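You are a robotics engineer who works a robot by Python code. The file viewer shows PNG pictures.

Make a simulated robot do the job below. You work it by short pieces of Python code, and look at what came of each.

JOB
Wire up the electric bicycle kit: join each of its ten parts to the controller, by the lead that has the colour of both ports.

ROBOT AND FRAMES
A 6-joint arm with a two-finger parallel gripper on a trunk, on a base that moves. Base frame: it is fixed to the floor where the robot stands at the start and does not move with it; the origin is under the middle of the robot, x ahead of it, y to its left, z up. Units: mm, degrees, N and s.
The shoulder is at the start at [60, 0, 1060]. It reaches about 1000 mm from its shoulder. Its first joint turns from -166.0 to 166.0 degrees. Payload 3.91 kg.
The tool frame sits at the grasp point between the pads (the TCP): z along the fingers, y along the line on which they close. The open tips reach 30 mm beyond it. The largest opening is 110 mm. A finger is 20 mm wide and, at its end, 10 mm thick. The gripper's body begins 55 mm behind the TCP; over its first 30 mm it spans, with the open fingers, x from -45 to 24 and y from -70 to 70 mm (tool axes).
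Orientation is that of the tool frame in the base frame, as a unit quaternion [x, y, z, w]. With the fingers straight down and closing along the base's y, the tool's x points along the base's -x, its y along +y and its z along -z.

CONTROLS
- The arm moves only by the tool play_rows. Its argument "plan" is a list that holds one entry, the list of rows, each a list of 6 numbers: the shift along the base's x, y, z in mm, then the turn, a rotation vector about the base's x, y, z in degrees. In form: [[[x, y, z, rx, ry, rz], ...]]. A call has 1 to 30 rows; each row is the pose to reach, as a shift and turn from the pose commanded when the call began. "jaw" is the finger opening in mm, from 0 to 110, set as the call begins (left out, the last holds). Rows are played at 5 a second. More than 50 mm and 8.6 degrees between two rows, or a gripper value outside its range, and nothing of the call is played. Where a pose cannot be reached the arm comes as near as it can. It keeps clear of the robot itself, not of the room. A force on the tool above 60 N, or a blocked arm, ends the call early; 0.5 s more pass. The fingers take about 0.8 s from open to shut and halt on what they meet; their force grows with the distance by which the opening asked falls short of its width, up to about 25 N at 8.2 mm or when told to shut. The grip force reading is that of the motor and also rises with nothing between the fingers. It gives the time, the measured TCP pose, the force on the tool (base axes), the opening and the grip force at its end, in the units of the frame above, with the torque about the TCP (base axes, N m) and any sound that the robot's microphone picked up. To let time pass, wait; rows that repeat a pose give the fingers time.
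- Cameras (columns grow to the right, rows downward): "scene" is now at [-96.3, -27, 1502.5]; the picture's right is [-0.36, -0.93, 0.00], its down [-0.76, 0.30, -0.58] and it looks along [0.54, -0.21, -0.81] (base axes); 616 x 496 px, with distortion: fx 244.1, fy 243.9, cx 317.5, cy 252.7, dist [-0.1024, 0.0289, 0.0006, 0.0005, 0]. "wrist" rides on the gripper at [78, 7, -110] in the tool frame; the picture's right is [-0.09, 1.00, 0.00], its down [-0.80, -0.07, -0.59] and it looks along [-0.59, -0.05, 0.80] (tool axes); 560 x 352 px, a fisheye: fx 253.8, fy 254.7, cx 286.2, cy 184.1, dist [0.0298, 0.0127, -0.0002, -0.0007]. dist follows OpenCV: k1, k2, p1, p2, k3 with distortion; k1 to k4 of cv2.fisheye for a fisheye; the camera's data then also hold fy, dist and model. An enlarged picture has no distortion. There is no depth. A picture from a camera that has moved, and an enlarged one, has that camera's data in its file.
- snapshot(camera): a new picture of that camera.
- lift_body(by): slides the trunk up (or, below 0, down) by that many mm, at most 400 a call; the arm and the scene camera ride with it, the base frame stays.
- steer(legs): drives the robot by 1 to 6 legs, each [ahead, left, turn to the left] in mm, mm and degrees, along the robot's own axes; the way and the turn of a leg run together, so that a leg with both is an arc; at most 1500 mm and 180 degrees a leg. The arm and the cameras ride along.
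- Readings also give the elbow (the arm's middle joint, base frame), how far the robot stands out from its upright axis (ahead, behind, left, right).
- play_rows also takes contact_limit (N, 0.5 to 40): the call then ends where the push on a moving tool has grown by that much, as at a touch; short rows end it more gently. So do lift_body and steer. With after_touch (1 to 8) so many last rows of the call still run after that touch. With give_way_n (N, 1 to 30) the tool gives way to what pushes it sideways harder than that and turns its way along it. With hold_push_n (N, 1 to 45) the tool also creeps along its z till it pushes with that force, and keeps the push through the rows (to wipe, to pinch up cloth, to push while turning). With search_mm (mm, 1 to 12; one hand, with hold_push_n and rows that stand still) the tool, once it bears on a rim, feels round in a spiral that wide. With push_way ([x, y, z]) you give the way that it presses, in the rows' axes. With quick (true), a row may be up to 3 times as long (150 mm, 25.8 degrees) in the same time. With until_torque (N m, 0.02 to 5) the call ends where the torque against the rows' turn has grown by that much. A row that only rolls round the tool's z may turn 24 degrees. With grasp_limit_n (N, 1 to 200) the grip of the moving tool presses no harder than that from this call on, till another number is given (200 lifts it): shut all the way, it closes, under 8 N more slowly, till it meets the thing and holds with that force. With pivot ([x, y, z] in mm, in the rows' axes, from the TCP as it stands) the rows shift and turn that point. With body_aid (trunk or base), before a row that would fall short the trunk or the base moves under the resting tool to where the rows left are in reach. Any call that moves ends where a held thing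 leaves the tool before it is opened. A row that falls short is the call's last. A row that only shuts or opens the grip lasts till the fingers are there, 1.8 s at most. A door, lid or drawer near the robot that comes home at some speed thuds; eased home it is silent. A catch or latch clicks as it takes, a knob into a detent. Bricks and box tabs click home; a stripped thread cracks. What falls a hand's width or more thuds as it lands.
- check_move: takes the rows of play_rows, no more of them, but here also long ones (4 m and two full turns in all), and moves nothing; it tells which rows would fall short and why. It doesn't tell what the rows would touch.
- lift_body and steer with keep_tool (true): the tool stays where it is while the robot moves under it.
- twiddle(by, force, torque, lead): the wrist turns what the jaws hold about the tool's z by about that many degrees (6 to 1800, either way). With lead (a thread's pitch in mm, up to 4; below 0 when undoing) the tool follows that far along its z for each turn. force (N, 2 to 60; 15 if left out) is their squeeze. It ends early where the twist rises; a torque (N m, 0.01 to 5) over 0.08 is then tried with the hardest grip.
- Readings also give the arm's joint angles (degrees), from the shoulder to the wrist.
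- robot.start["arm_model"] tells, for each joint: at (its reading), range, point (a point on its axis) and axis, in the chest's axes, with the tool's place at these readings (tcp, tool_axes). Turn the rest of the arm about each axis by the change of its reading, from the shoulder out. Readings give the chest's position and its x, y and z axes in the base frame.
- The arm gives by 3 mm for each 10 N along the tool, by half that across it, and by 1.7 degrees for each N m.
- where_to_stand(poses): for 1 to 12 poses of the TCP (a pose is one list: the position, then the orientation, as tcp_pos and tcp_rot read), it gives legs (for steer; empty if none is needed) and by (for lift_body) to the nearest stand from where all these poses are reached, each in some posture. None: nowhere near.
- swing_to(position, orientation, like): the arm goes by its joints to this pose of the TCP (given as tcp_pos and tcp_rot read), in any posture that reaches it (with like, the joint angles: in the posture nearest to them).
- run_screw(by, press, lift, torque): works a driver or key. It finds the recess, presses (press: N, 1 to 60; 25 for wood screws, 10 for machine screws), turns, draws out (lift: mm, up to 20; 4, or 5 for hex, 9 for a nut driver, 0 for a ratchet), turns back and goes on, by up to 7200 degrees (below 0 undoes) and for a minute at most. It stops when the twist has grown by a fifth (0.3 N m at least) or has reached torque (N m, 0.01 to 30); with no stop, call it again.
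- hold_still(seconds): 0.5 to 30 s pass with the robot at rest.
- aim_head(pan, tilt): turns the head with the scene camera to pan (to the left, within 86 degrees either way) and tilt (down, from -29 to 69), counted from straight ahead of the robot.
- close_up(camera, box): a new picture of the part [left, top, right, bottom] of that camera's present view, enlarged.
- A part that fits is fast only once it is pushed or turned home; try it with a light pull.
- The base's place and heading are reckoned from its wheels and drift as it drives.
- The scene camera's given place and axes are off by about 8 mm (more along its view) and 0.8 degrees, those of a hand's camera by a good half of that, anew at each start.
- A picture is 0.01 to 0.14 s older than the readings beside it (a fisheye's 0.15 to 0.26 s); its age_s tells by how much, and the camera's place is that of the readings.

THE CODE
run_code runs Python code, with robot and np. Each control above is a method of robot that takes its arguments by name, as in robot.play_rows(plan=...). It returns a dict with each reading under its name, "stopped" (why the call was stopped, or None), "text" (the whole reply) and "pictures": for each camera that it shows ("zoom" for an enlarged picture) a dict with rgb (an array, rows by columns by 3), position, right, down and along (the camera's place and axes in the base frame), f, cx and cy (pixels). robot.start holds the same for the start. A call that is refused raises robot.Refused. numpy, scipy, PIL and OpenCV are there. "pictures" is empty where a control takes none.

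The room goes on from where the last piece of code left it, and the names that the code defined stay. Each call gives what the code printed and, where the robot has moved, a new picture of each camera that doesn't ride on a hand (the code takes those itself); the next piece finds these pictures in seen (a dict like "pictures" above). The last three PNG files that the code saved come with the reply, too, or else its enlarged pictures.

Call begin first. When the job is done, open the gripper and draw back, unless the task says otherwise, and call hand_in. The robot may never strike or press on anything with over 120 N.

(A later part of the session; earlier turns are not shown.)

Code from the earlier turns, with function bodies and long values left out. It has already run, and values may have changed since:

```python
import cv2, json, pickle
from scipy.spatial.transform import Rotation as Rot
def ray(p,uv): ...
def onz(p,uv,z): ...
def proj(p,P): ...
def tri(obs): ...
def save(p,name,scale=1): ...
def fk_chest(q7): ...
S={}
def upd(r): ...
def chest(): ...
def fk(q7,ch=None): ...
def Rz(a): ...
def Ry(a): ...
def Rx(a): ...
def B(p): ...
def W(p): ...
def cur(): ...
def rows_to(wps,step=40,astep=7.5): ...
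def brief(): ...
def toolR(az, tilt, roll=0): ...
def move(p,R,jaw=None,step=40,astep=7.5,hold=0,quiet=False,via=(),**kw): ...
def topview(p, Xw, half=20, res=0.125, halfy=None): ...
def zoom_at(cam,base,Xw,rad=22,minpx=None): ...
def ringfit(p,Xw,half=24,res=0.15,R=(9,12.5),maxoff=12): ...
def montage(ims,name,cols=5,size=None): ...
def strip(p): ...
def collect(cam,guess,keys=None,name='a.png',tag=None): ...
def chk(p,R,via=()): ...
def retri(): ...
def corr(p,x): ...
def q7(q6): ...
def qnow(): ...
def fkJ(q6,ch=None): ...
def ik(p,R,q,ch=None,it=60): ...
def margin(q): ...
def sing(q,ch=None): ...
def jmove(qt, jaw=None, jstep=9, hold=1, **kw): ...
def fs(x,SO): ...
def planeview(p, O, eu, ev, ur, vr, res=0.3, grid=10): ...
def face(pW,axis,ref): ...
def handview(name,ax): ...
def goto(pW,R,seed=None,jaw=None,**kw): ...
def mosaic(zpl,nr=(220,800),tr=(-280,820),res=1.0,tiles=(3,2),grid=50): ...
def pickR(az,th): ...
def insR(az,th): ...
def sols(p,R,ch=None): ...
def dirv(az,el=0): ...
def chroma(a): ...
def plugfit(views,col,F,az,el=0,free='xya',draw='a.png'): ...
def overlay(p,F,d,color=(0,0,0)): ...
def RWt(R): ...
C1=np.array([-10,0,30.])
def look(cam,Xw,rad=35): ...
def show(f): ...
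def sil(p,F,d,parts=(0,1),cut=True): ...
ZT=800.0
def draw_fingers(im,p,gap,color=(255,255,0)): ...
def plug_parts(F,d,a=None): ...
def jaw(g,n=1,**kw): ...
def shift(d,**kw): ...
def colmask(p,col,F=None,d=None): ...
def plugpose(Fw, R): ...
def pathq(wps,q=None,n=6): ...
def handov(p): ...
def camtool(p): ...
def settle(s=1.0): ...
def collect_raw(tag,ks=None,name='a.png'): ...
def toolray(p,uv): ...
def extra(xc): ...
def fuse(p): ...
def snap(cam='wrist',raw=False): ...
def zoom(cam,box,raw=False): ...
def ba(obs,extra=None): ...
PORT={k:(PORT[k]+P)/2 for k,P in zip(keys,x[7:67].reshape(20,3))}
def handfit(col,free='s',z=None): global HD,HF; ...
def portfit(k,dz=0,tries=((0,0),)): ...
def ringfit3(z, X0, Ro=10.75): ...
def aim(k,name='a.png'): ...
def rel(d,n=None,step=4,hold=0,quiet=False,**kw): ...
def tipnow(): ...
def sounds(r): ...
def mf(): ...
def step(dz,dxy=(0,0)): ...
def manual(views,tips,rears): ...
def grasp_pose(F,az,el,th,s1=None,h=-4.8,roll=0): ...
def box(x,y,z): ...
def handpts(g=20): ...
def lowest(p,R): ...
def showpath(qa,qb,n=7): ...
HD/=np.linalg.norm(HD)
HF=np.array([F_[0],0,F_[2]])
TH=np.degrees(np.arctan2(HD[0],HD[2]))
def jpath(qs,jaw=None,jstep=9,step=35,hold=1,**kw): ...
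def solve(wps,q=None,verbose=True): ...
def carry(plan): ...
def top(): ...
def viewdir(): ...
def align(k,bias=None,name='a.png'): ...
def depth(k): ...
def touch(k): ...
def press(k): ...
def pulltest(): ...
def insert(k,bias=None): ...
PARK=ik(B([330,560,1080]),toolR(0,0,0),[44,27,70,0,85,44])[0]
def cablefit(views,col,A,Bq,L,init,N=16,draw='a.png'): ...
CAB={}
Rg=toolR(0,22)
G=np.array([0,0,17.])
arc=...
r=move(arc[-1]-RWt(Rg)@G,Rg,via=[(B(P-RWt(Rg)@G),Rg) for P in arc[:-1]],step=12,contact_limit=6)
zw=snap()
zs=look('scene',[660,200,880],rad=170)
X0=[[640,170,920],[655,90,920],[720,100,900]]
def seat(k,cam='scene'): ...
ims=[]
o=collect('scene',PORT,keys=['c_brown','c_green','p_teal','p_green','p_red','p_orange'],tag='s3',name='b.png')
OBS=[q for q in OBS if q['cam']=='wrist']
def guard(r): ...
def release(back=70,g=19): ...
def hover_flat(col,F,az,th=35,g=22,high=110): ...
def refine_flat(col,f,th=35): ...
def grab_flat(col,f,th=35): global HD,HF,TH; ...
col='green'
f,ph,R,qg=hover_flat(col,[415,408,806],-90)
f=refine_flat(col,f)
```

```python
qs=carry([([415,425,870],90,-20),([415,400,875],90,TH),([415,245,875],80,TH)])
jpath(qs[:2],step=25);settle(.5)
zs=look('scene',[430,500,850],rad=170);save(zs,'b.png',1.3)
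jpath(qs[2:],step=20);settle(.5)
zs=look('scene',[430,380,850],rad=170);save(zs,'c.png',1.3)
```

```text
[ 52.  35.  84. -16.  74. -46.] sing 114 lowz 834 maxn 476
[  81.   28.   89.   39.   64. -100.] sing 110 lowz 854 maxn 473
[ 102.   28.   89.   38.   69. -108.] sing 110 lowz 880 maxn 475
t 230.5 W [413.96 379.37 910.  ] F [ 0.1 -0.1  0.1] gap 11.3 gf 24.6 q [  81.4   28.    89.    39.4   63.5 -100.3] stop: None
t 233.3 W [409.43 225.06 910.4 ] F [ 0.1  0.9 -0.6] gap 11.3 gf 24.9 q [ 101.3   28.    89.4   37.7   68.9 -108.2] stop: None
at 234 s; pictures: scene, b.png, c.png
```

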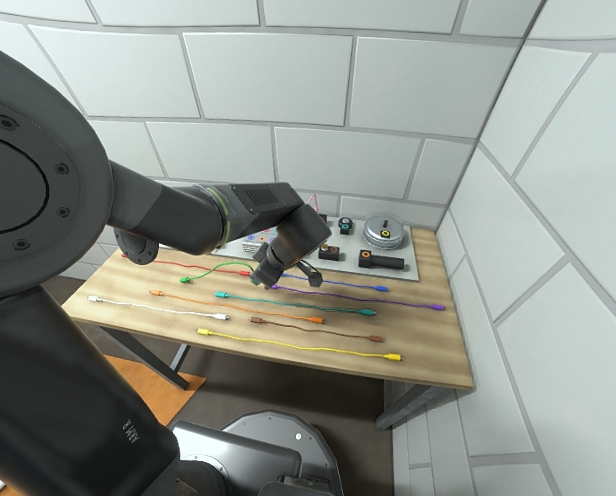

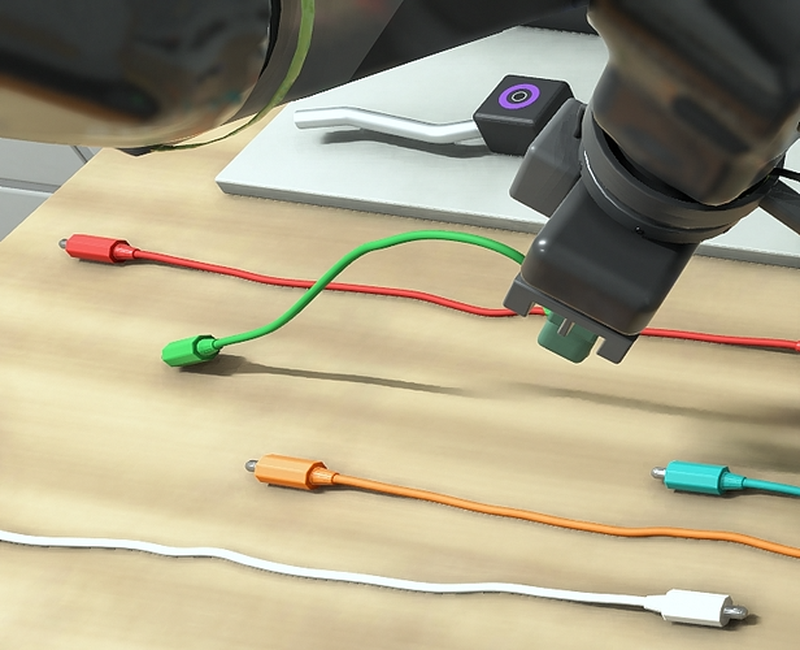

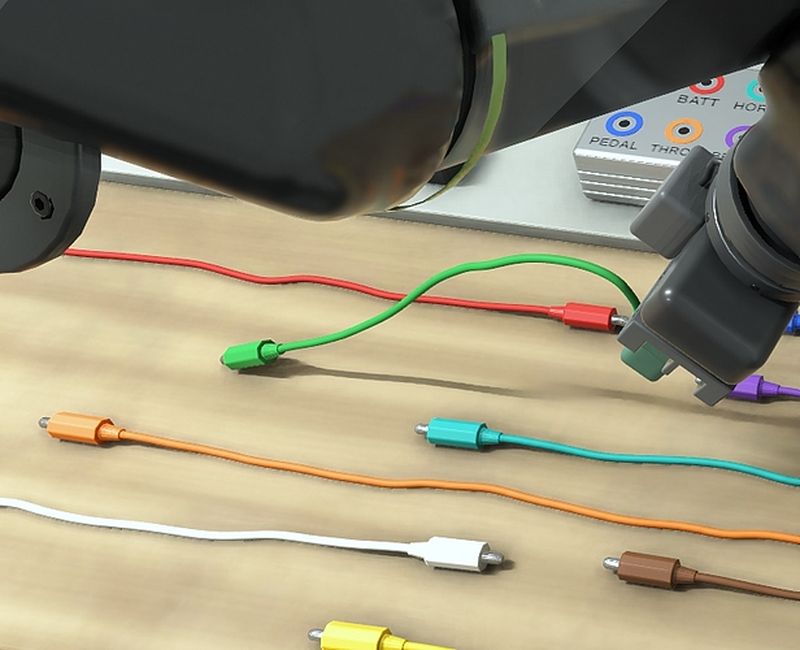

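```python
k='c_green'
qs=carry([([440,230,878],70,TH),([510,258,885],55,TH),([575,298,885],45,TH),(PORT[k]+[0,0,24],45,TH)])
jpath(qs,step=20)
Rv=insR(45,TH);move(plugpose(PORT[k]+[0,0,22],Rv),Rv,hold=2);settle(.5)
ok=insert(k)
if ok:
    release();rel([-30,-30,60],step=20,hold=1);settle(.5)
    zw=snap();save(zw,'b.png',2)
    zs=look('scene',[520,380,850],rad=160);save(zs,'c.png',1.6)
```

```text
[ 102.   28.   88.   39.   65. -101.] sing 112 lowz 879 maxn 482
[ 96.  30.  84.  38.  54. -81.] sing 95 lowz 883 maxn 537
[ 89.  34.  78.  34.  46. -63.] sing 83 lowz 889 maxn 594
[ 85.  41.  68.  31.  47. -57.] sing 83 lowz 881 maxn 653
t 237.1 W [619.27 316.92 913.2 ] F [ 0.4  0.3 -0.4] gap 11.3 gf 24.6 q [ 85.3  41.1  67.9  30.9  47.  -57.9] stop: None
t 237.9 W [623.32 316.77 910.3 ] F [-0.4  0.3 -1. ] gap 11.3 gf 25.2 q [ 85.3  41.7  67.5  30.7  47.5 -57.6] stop: None
port: plane [ 1.   -1.48  0.  ] 3d [ 1.52 -1.03 -0.39] n 120 | tip-port3d [ 0.38  0.62 13.48] tip-map [ 1.91 -0.41 13.1 ] axis [-0. -0. -1.]
port: plane [-0.51 -1.72  0.  ] 3d [ 0.84 -0.54 -1.02] n 110 | tip-port3d [-1.07 -0.76  4.1 ] tip-map [-0.23 -1.31  3.08] axis [-0. -0. -1.]
touch: tip [ 0.36 -0.7  -3.89] F [-0.11  1.69 -2.23] stopped []
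  dz -4 tip [ 0.5  -1.49 -3.68] F [-0.55  1.92  5.37] []
  dz -1.6 tip [-0.08  0.25 -4.19] F [-1.58  2.5   8.67] []
  dz -1.6 tip [-0.41 -0.36 -4.38] F [-4.14  1.74 11.45] []
  dz -1.6 tip [-0.28 -0.21 -4.5 ] F [-4.28  1.9  11.98] []
  dz -1.6 tip [ 0.36  0.21 -8.68] F [-4.25  1.8   8.79] ['heard: snap']
  dz -1.6 tip [ 0.34  0.19 -9.04] F [-4.77  1.63 11.64] []
  dz 5.2 tip [ 0.28  0.3  -9.01] F [-2.88  1.9   0.04] []
  dz 1.0 tip [ 0.42  0.16 -9.  ] F [-0.63  1.   -3.23] []
  dz -1.0 tip [ 0.42  0.18 -8.9 ] F [-3.1   0.67 -1.85] []
holds
final tip [-0.66 -0.1  -9.07]
t 254.4 W [622.11 316.27 887.8 ] F [0.5 0.9 0.3] gap 19.5 gf 0.2 q [ 85.6  43.4  68.4  32.3  45.5 -59.5] stop: None
t 258.1 W [593.42 285.58 944.8 ] F [-0.3  0.8  0.7] gap 19.5 gf 0.2 q [ 88.5  36.4  70.3  31.   51.2 -59. ] stop: None
t 259.4 W [ 562.74  256.76 1003.  ] F [ 0.9  0.  -0.8] gap 19.5 gf 0.0 q [ 91.7  29.6  70.9  30.   58.1 -58.5] stop: None
at 260 s; pictures: scene, a.png, b.png, c.png
```

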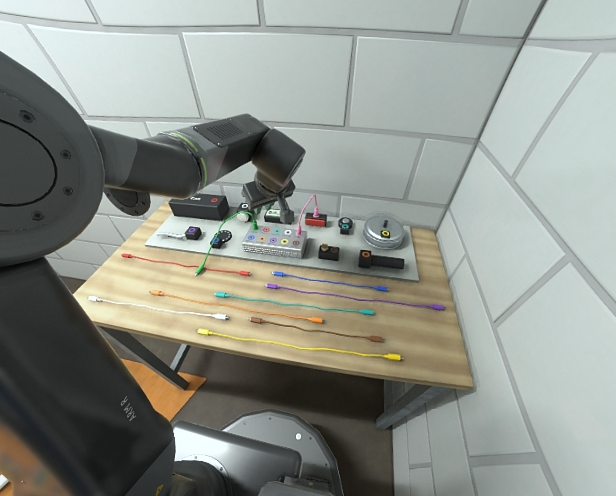

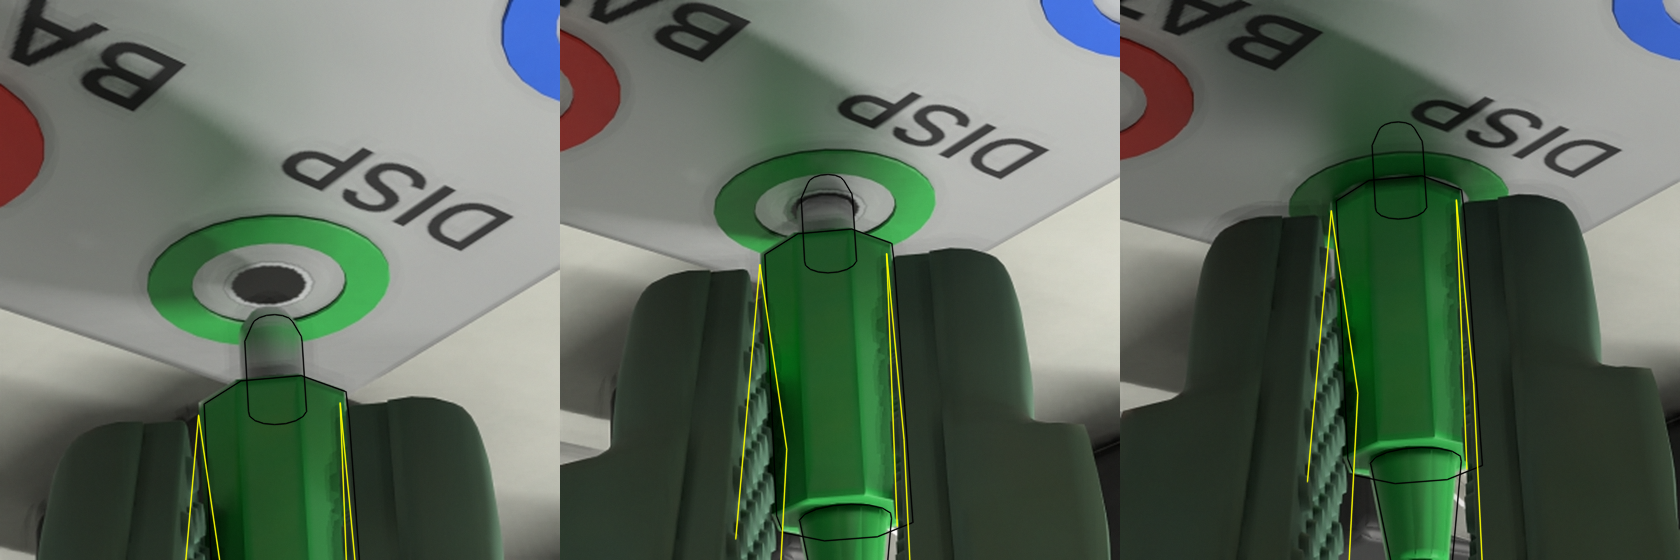

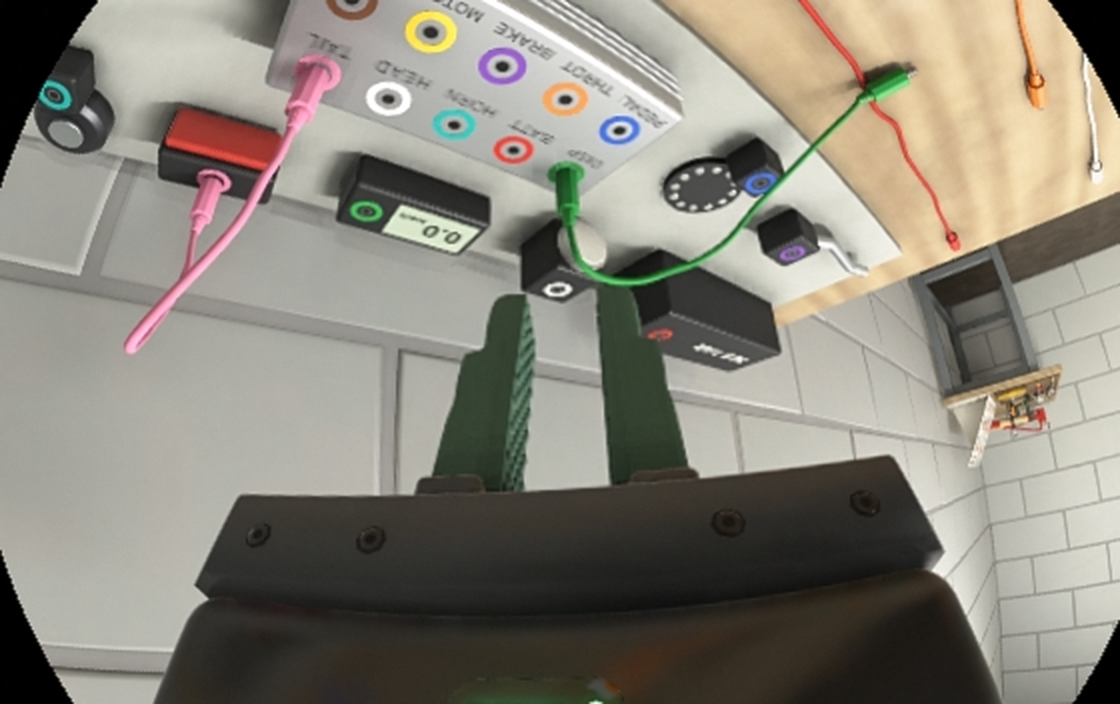

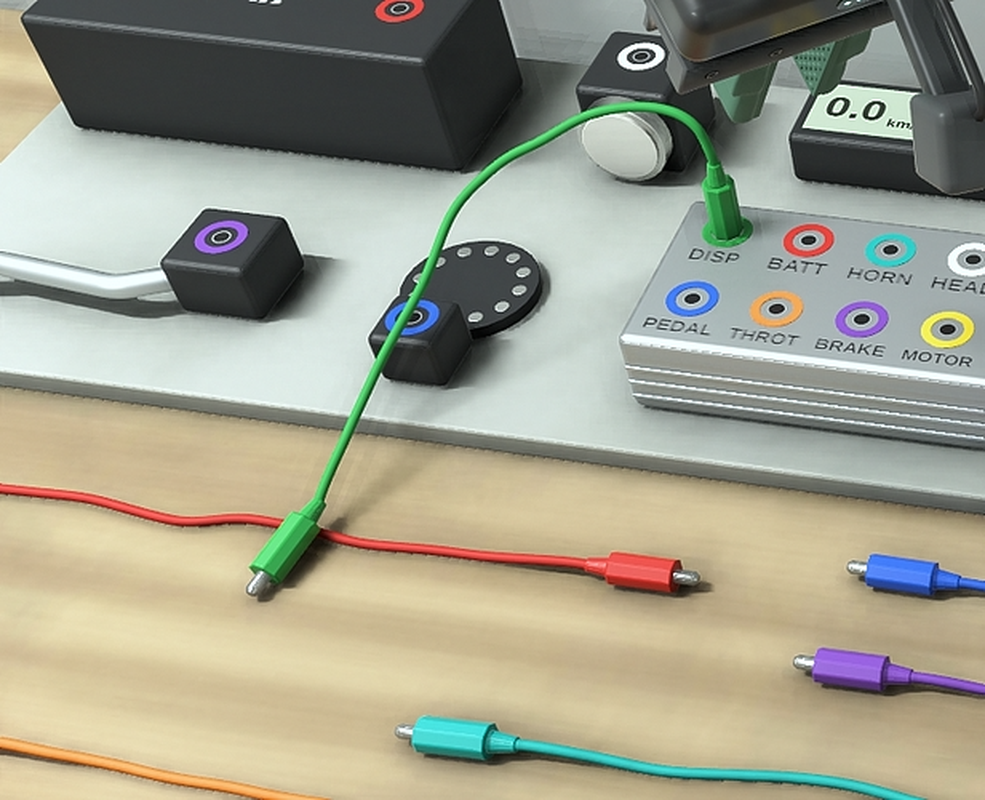

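```python
def free_fit(col,ts,rs,tw,rw,ss=1.6,sw=2):
    F0,az0,el0=manual([zs,zw],[np.array(ts)/ss,np.array(tw)/sw],[np.array(rs)/ss,np.array(rw)/sw])
    c=F0-dirv(az0,el0)*13
    f=plugfit([look('scene',c,rad=45),look('wrist',c,rad=45)],col,F0,az0,el0,free='xyzae');show(f);return f
f=free_fit(col,(250,595),(320,502),(917,69),(862,96))
ims=[seat('c_pink','wrist')[0],seat('p_pink','wrist')[0],seat('c_green','wrist')[0]];montage(ims,'b.png')
p,R=grasp_pose(f['F'],f['az'],f['el'],40,h=-4.2)
print((p+handpts()@RWt(R).T).round(0)[[0,1,2,3,4,5,6,7,12,13,14,15]])
qg,ok=ik(B(p),R,[75,50,65,20,90,45]);print(qg,ok)
qh,ok=ik(B(p-RWt(R)[:,2]*40+[0,0,125]),R,qg);print(qh,ok);showpath(qnow(),qh,5)
```

```text
len 43.3559521027741 [0.44 0.44] [1.82 1.82]
{'F': array([456.47, 462.22, 802.16]), 'az': 171.89, 'el': -7.48, 'score': 0.61}
[[471. 439. 800.]
 [477. 480. 800.]
 [457. 441. 814.]
 [463. 483. 814.]
 [533. 395. 854.]
 [565. 390. 890.]
 [548. 506. 854.]
 [581. 501. 890.]
 [556. 423. 843.]
 [581. 419. 870.]
 [564. 472. 843.]
 [588. 469. 870.]]
[ 67.94  61.96  47.06  20.41 108.28  29.35] True
[ 69.14  57.16  30.28  24.12 128.74  37.36] True
[ 92.  30.  71.  30.  58. -58.] tcp [ 563.  256. 1004.] low [584. 248. 974.] maxn 596 wrist [ 509.  201. 1115.] sing 100
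[ 86.  36.  61.  29.  76. -35.] tcp [563. 321. 990.] low [570. 315. 954.] maxn 608 wrist [ 548.  258. 1109.] sing 111
[ 80.  43.  51.  27.  93. -11.] tcp [551. 376. 982.] low [560. 374. 945.] maxn 619 wrist [ 577.  317. 1101.] sing 107
[ 75.  50.  40.  26. 111.  13.] tcp [533. 419. 979.] low [528. 410. 943.] maxn 617 wrist [ 595.  379. 1092.] sing 101
[ 69.  57.  30.  24. 129.  37.] tcp [514. 454. 984.] low [504. 477. 955.] maxn 614 wrist [ 604.  441. 1083.] sing 93
at 260 s; pictures: a.png, b.png
```

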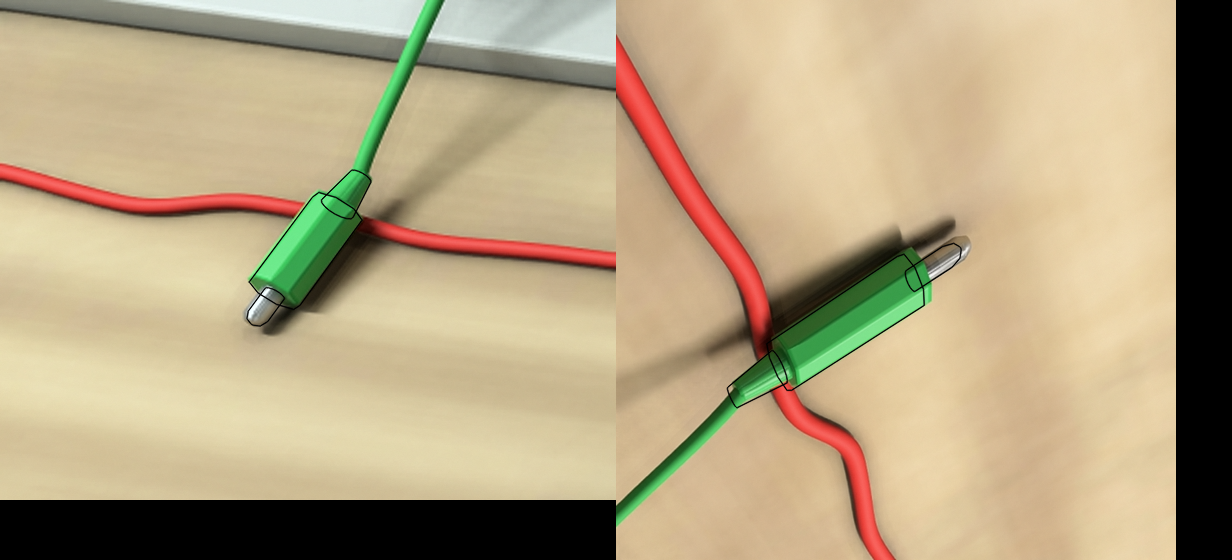

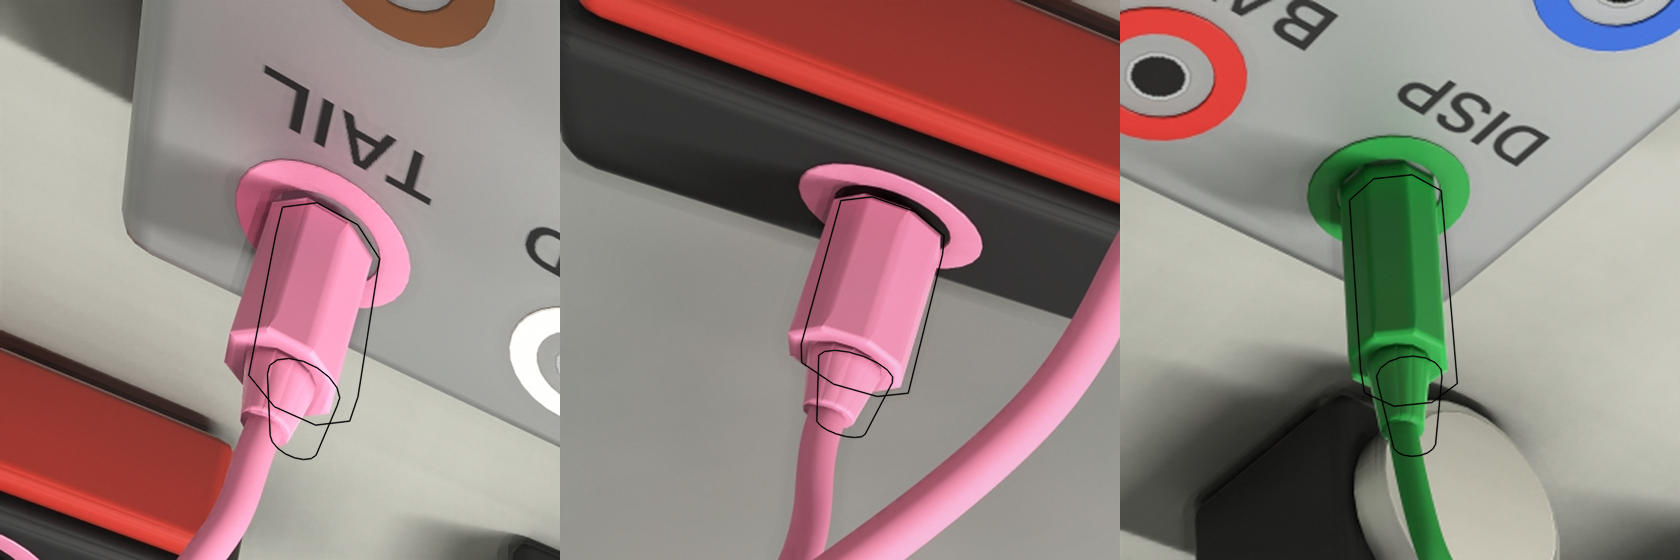

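```python
def tilt_less(R,deg):
    z=R[:,2];ax=np.cross(z,[0,0,-1.]);return Rot.from_rotvec(ax/np.linalg.norm(ax)*np.radians(deg)).as_matrix()@R
def approach_free(f,th,h=-4.2,roll=0,up=120,less=18,g=21,lift=25):
    p,R=grasp_pose(f['F'],f['az'],f['el'],th,h=h,roll=roll)
    ph=p-RWt(R)[:,2]*35
    wps=[(W(cur()[0])+[0,0,lift],cur()[1]),(ph+[0,0,up],tilt_less(R,less)),(ph+[0,0,30],tilt_less(R,less/4)),(ph,R)]
    qs=solve(wps)
    jpath(qs[:2],jaw=g);guard(jpath(qs[2:],step=10,contact_limit=4));settle(.5)
def refit_free(col,f,scene=True):
    c=f['F']-dirv(f['az'],f['el'])*13
    vs=[look('wrist',c,rad=35)]+([look('scene',c,rad=45)] if scene else [])
    f=plugfit(vs,col,f['F'],f['az'],f['el'],free='xyzae' if scene else 'xya');show(f);return f
f['F'][2]=805.5;f['F'][0]-=2.5;f['el']=-10
approach_free(f,45)
f=refit_free(col,f)
zs=look('scene',[520,400,850],rad=160);save(zs,'c.png',1.6)
```

```text
[ 92.  28.  69.  29.  61. -57.] sing 100 lowz 974 maxn 596
[ 65.  43.  51.   9. 100.  33.] sing 104 lowz 951 maxn 596
[ 67.  54.  49.  15. 104.  31.] sing 107 lowz 863 maxn 592
[ 68.  58.  47.  17. 105.  30.] sing 107 lowz 833 maxn 596
t 263.6 W [502.05 457.23 985.6 ] F [-0.7 -0.1 -0.4] gap 21.3 gf 0.1 q [ 64.7  43.6  50.5   8.9 100.3  32.9] stop: None
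t 268.9 W [500.38 456.07 864.  ] F [-0.1  0.3  0.9] gap 21.3 gf 0.0 q [ 67.5  57.5  47.6  16.9 105.   29.8] stop: None
{'F': array([453.95, 458.88, 807.02]), 'az': 170.37, 'el': -8.69, 'score': 0.82}
at 269 s; pictures: scene, a.png, c.png
```

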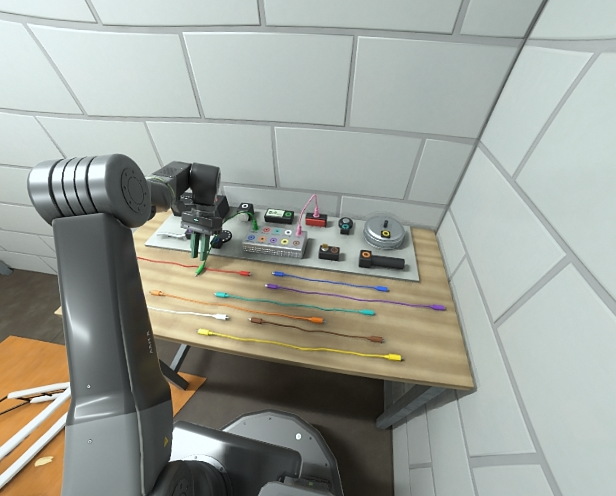

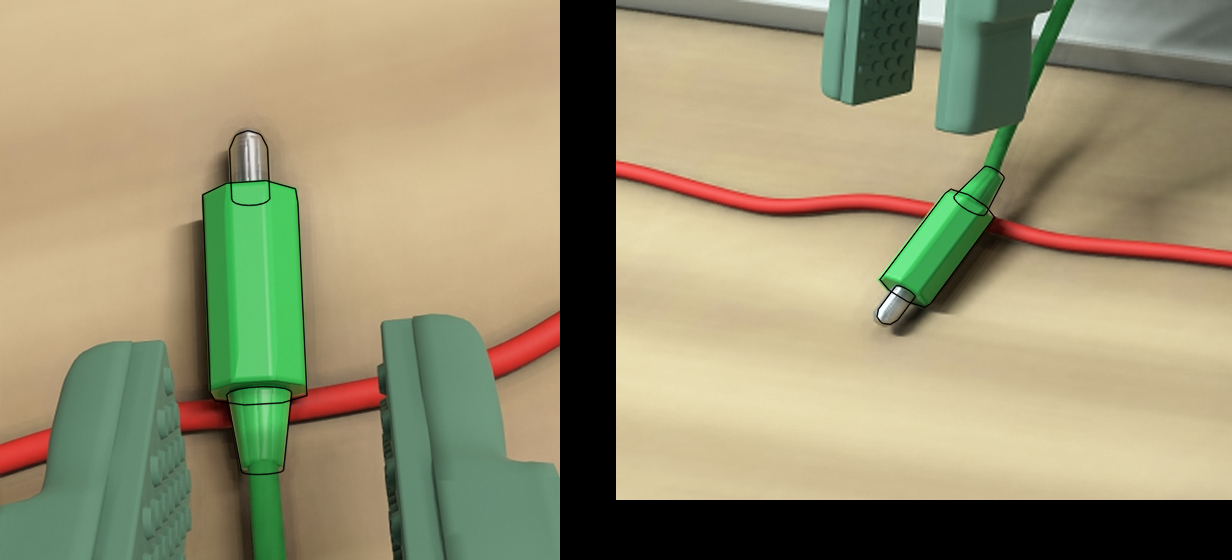

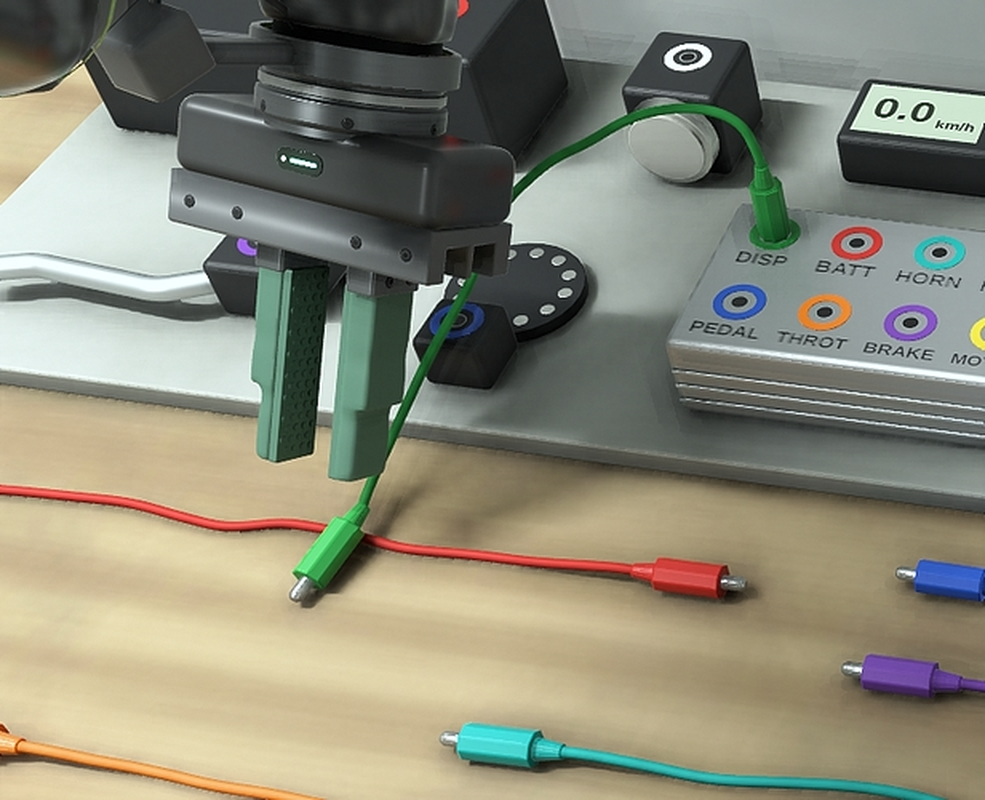

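```python
def enter_free(col,f,th,h=-4.2,roll=0,s1=None,scene=True):
    p,R=grasp_pose(f['F'],f['az'],f['el'],th,h=h,roll=roll,s1=s1)
    move(p-RWt(R)[:,2]*16,R,hold=1,step=8,quiet=True)
    r=move(p,R,step=2,contact_limit=3,hold=1);settle(.5)
    c=f['F']-dirv(f['az'],f['el'])*13
    v2=look('wrist',c,rad=30);pt,Rt=v2['tcp']
    f2=plugfit([v2],col,f['F'],f['az'],f['el'],free='xya',draw=None);show(f2)
    f2['HF']=Rt.T@(B(f2['F'])-pt);f2['HD']=Rt.T@B(dirv(f2['az'],f2['el']));f2['plan']=R.T@(B(f['F'])-B(p))
    print('in hand',f2['HF'],f2['HD'],'planned',f2['plan'])
    f2['ims']=[draw_fingers(f2['ims'][0],v2,S['finger_gap'])]
    if scene:
        v1=look('scene',c,rad=45);f2['ims'].append(draw_fingers(overlay(v1,f2['F'],dirv(f2['az'],f2['el'])),v1,S['finger_gap']))
    montage(f2['ims'],'a.png');f2['ok']=not r['stopped'] and np.linalg.norm(f2['HF']-f2['plan'])<2.5
    return f2
def close_free(col,f2,lift=35):
    global HF,HD,TH
    HF=f2['HF'].copy();HD=f2['HD'].copy();HF[1]=0;HD[1]=0;HD/=np.linalg.norm(HD);TH=np.degrees(np.arctan2(HD[0],HD[2]))
    jaw(0,3);assert 10<S['finger_gap']<13.2
    guard(rel(dirv(f2['az'])*-8+[0,0,lift],step=5,hold=1,contact_limit=4));settle(.5)
    xx,(F_,d_),z=handfit(col,'sy');print('slip',xx);HF=np.array([F_[0],0,F_[2]])
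    print('finger end above the face',(HF-[10,0,30])@HD,'TH',TH)
    v1=look('scene',W(cur()[0]+cur()[1]@HF),rad=45)
    montage([handov(z),handov(v1)],'b.png')
f2=enter_free(col,f,45)
if f2['ok']: close_free(col,f2)
k='p_green'
qs=carry([([490,470,900],-10,0),([560,490,915],-15,20),([640,490,920],-15,30),([715,430,920],-10,35),([745,340,905],0,TH),([745,275,885],0,TH),(PORT[k]+[0,0,24],0,TH)])
```

```text
t 272.7 W [482.6  455.95 834.8 ] F [ 0.  -1.  -0.2] gap 21.3 gf 0.0 q [ 67.6  57.8  52.7  18.6 100.9  29.9] stop: None
{'F': array([454.62, 459.21, 807.02]), 'az': 170.24, 'el': -8.69, 'score': 0.81}
in hand [ 6.29 -1.65 38.69] [ 0.71 -0.    0.71] planned [ 6.29  0.   40.35]
t 274.4 W [482.49 456.15 835.2 ] F [1.1 0.  0.5] gap 11.2 gf 25.0 q [ 67.5  57.8  52.6  18.3 101.   30.3] stop: None
t 276.7 W [490.12 453.61 868.4 ] F [-0.7  0.8  0.6] gap 11.2 gf 24.5 q [ 67.9  56.2  49.6  18.4 105.5  31.3] stop: None
slip [ 0.06 -0.32]
finger end above the face 3.5962221011527276 TH 44.92480289422335
[60. 38. 68. -0. 74. 39.] sing 108 lowz 839 maxn 587
[ 56.  39.  68. -17.  60.  55.] sing 91 lowz 909 maxn 580
[ 58.  45.  61. -27.  54.  58.] sing 80 lowz 922 maxn 655
[ 66.  49.  56. -26.  47.  47.] sing 71 lowz 925 maxn 727
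[ 75.  48.  66. -25.  24.  33.] sing 38 lowz 909 maxn 750
[ 81.  48.  67. -17.  21.  21.] sing 34 lowz 889 maxn 751
[ 83.  49.  68. -14.  18.  17.] sing 31 lowz 868 maxn 750
at 277 s; pictures: scene, a.png, b.png
```

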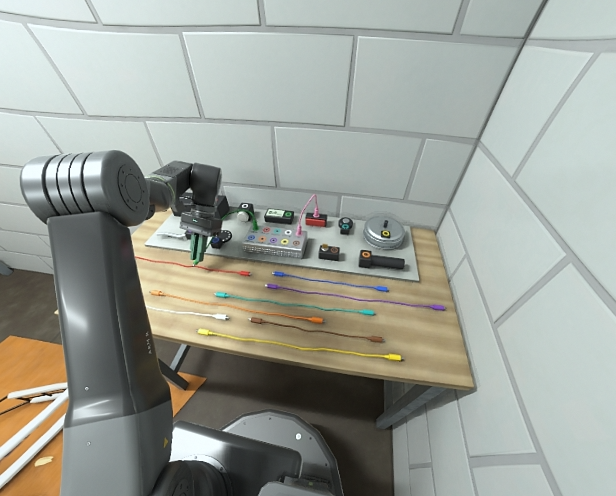

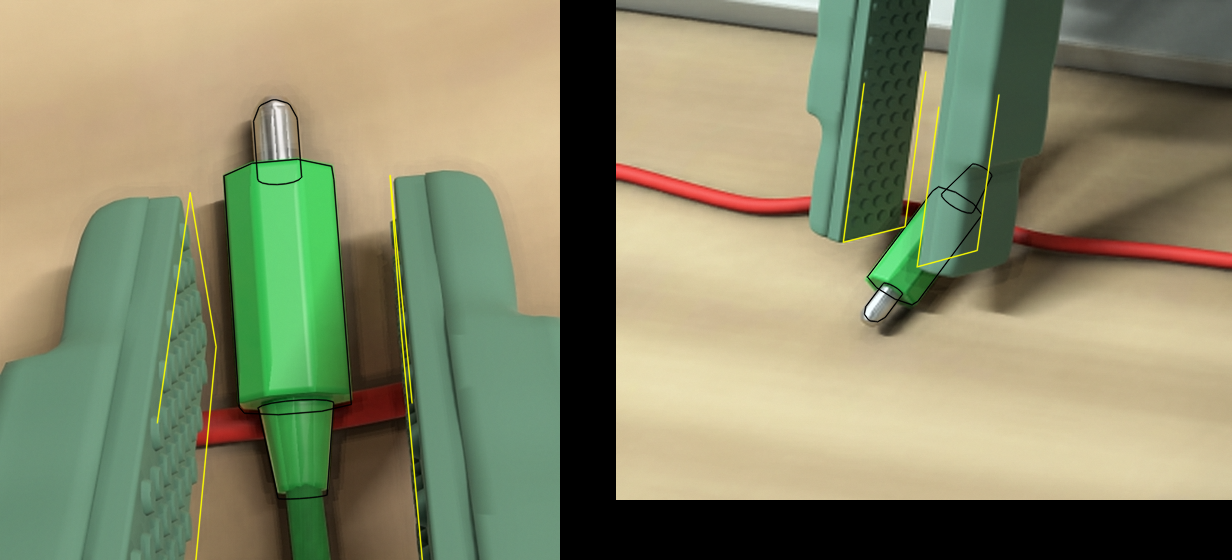

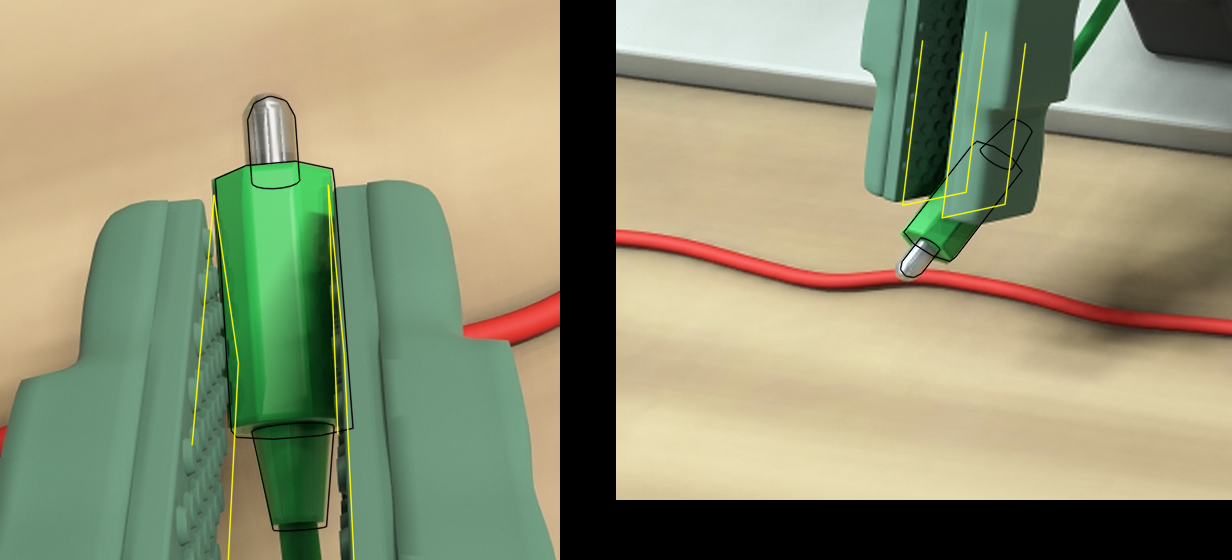

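```python
RT=PORT['c_green']+[0,0,37]
def around(RT,bear,dist,elev): return RT+dirv(bear,elev)*dist-[0,0,36]
plan=[([490,440,930],-10,0),(around(RT,165,230,42),-5,10),(around(RT,205,232,52),5,20),(around(RT,255,235,55),15,30),(around(RT,305,235,58),15,38),([705,255,960],12,TH),([705,255,893],10,TH)]
qs=carry(plan)
guard(jpath(qs[:5],step=20));settle(.5)
zw=snap();save(zw,'b.png',2)
guard(jpath(qs[5:],step=8,contact_limit=4));settle(.5)
zw=snap();save(zw,'c.png',2)
```

```text
[63. 35. 67. -0. 77. 37.] sing 109 lowz 839 maxn 587
[66. 22. 75. -5. 74. 29.] sing 109 lowz 939 maxn 545
[80. 19. 76. -2. 65.  5.] sing 99 lowz 1015 maxn 521
[ 91.  27.  63.  10.  61. -20.] sing 97 lowz 1043 maxn 614
[ 89.  38.  49.  11.  57. -18.] sing 91 lowz 1052 maxn 718
[ 86.  39.  66.  12.  31. -16.] sing 57 lowz 964 maxn 721
[ 85.  43.  71.  12.  22. -15.] sing 42 lowz 897 maxn 715
t 283.7 W [ 670.83  217.95 1085.6 ] F [ 0.  -0.4 -0.4] gap 11.2 gf 25.2 q [ 89.5  36.3  51.1  10.9  56.9 -18.8] stop: None
t 284.8 W [ 685.47  222.83 1086.3 ] F [ 0.1 -0.1 -0.4] gap 11.2 gf 25.4 q [ 89.1  38.1  48.6  11.   56.6 -17.7] stop: None
t 292.3 W [681.32 250.02 927.  ] F [0.7 0.2 0.1] gap 11.2 gf 24.8 q [ 85.5  42.5  70.6  11.6  22.2 -15.2] stop: None
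at 293 s; pictures: scene, b.png, c.png
```

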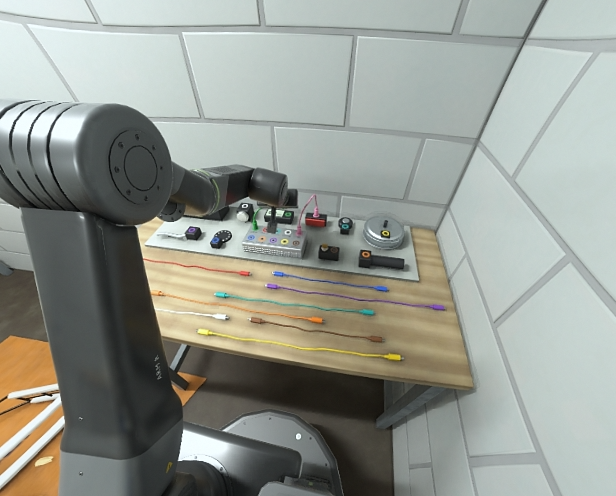

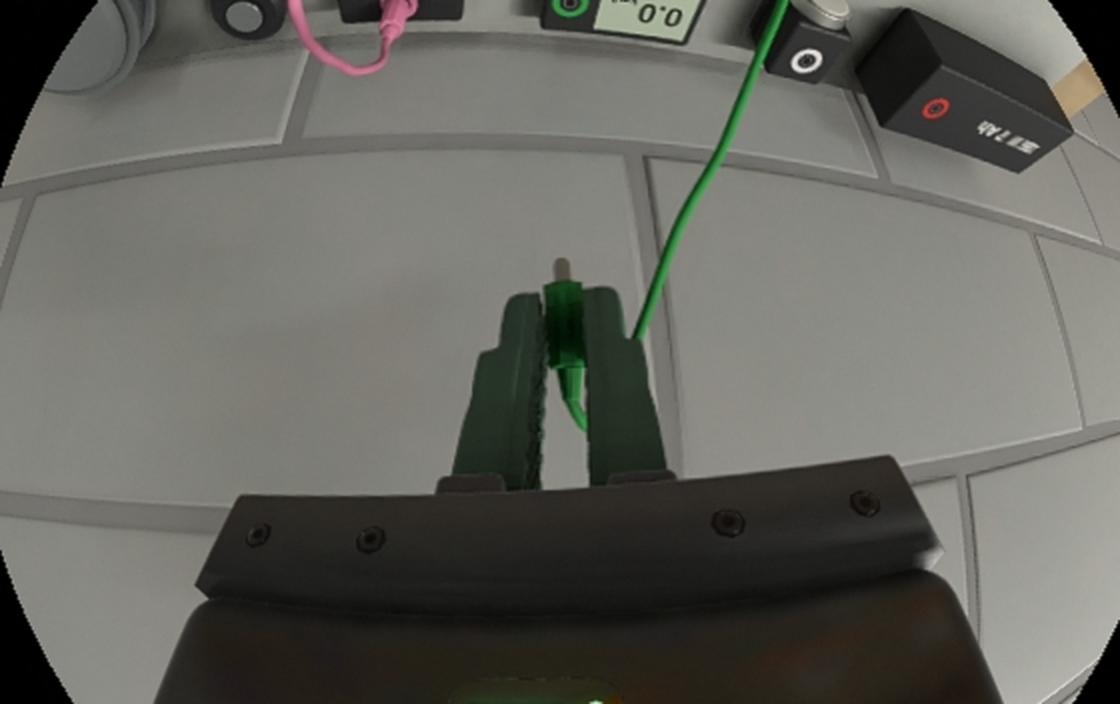

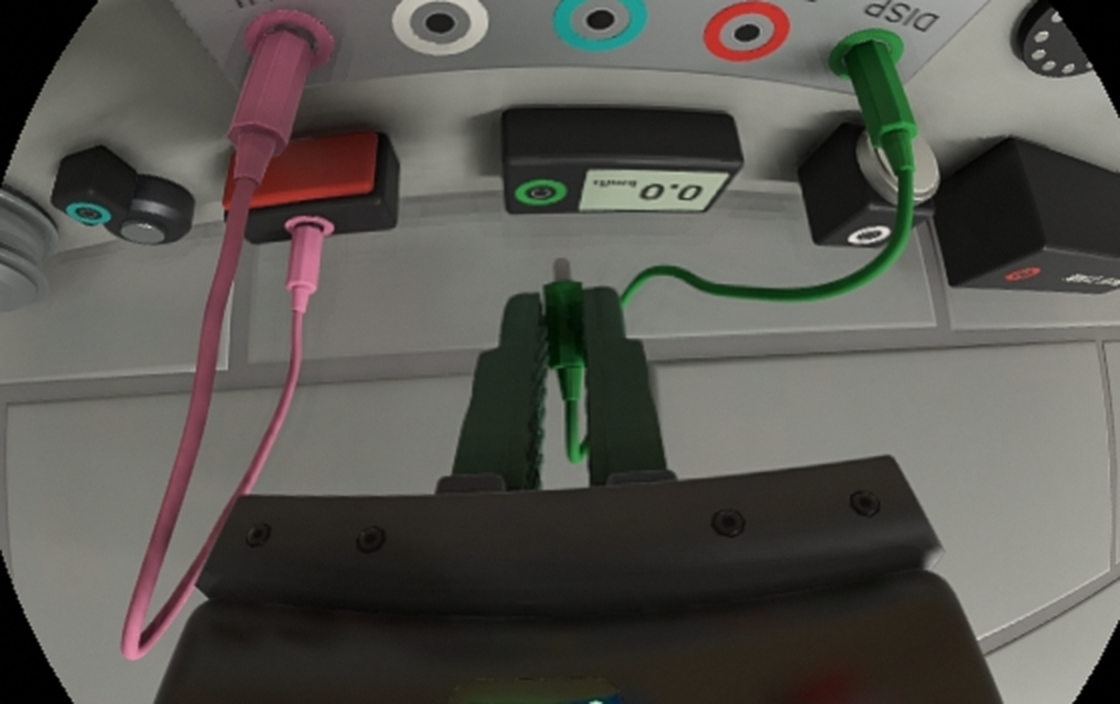

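```python
Rv=insR(8,TH)
guard(move(plugpose(PORT[k]+[0,0,23],Rv),Rv,step=5,hold=2,contact_limit=4,via=[(B(plugpose([738,250,880],Rv)),Rv)]));settle(.5)
zw=snap();save(zw,'c.png',2)
X,tip,z=aim(k)
zs=look('scene',[690,270,880],rad=120);save(zs,'b.png',1.3)
```

```text
t 295.8 W [723.02 248.9  894.5 ] F [-0.9  1.1  0.2] gap 11.2 gf 25.3 q [ 85.4  49.5  63.9   7.9  22.  -10.1] stop: None
port: plane [ 0.84 -0.02  0.  ] 3d [ 0.7  -0.04  0.08] n 120 | tip-port3d [-0.51  0.2  13.15] tip-map [ 0.19  0.16 13.23] axis [-0.  0. -1.]
at 296 s; pictures: scene, c.png, a.png, b.png
```

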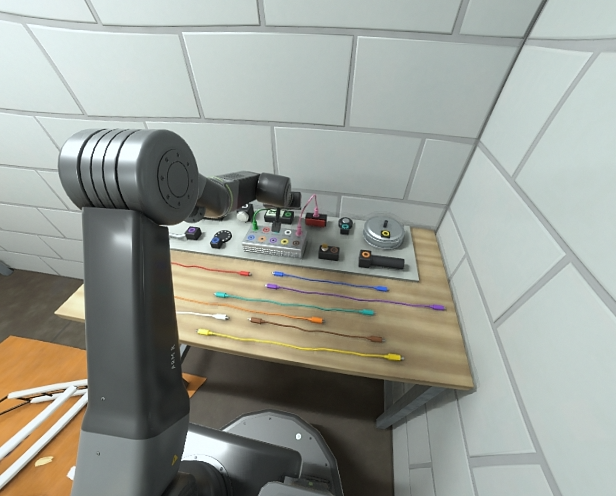

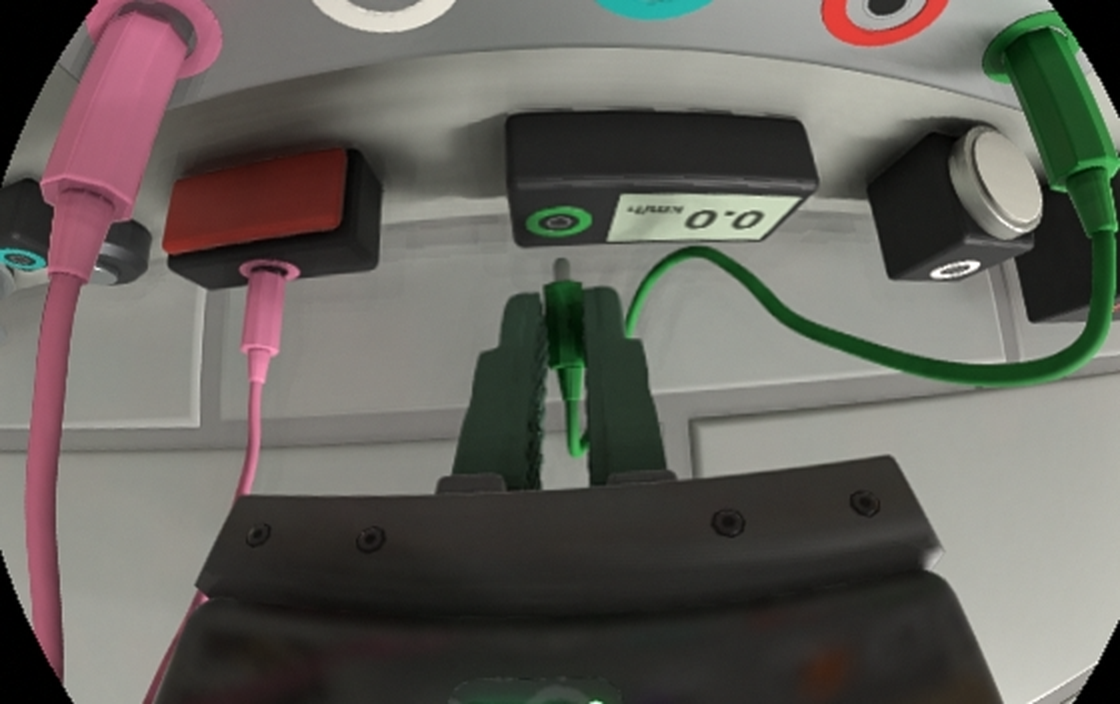

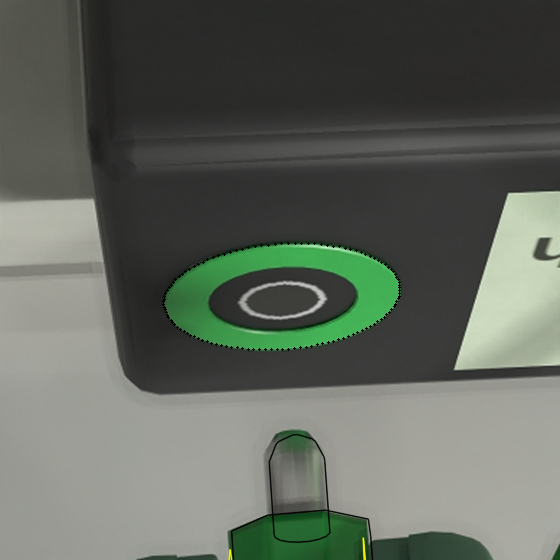

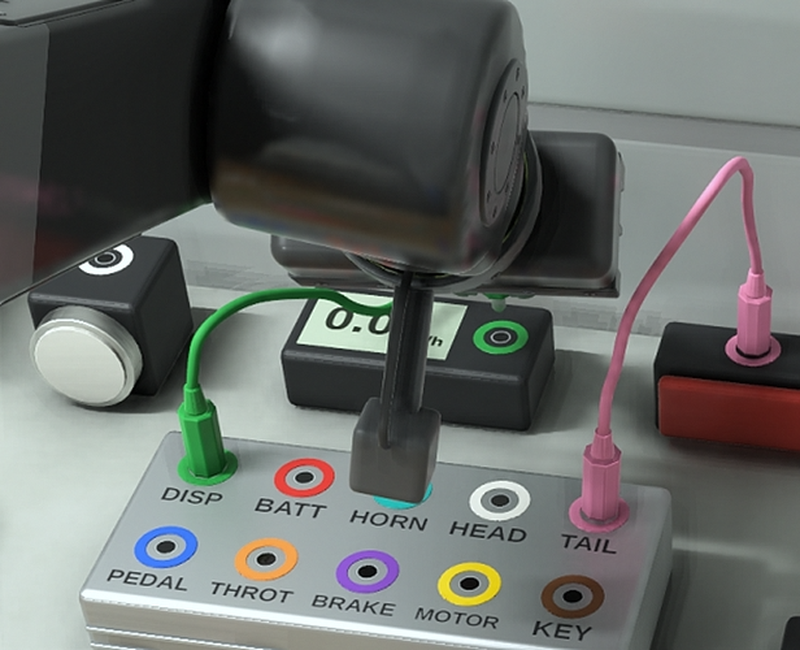

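```python
ok=insert(k)
if ok:
    release(90);settle(.5)
    zw=snap();save(zw,'b.png',2)
```

```text
port: plane [ 0.84 -0.02  0.  ] 3d [ 0.68 -0.04  0.09] n 120 | tip-port3d [-0.48  0.2  13.14] tip-map [ 0.19  0.16 13.23] axis [-0.  0. -1.]
port: plane [-0.53 -1.07  0.  ] 3d [ 0.91 -0.96 -0.57] n 116 | tip-port3d [-0.53 -0.15  4.29] tip-map [ 0.39 -1.12  3.72] axis [-0.  0. -1.]
touch: tip [-0.82  0.22 -2.96] F [ 0.25 -1.28 -1.27] stopped []
  dz -4 tip [-0.82  0.17 -3.39] F [-0.79  0.48  6.23] []
  dz -1.6 tip [-0.74 -0.94 -3.12] F [-1.2   0.84  7.28] []
  dz -1.6 tip [-1.09 -1.49 -4.54] F [-1.84  0.37  9.29] []
  dz -1.6 tip [-0.36 -0.59 -5.13] F [-1.95  0.12 11.34] []
  dz -1.6 tip [-0.4  -0.55 -8.08] F [-1.62  0.72  8.98] ['heard: snap']
  dz -1.6 tip [-1.17 -0.25 -8.98] F [-1.14  0.7   8.91] []
  dz -1.6 tip [-1.11 -0.   -9.09] F [-1.91  0.45 11.2 ] []
  dz 5.0 tip [-1.08 -0.02 -8.99] F [-0.4  -0.88  4.12] []
  dz 2 tip [-1.14 -0.01 -9.1 ] F [ 0.82 -1.32  1.32] []
  dz 1.0 tip [-1.24 -0.07 -9.06] F [ 1.22 -1.23 -0.01] []
  dz 1.0 tip [-1.27 -0.06 -9.06] F [ 0.5  -1.38 -3.32] []
  dz -1.0 tip [-1.3  -0.06 -8.97] F [-0.06 -1.45 -4.1 ] []
holds
final tip [-0.82 -0.47 -9.  ]
t 316.8 W [720.16 248.47 872.3 ] F [-0.5  0.1 -0.1] gap 19.2 gf 0.1 q [ 85.3  51.   65.    7.9  19.5 -10.2] stop: None
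t 320.8 W [658.15 239.76 938.3 ] F [-0.6  0.1 -0.3] gap 19.2 gf 0.1 q [ 85.8  39.4  74.7   8.2  21.5 -10.8] stop: None
at 321 s; pictures: scene, a.png, b.png
```

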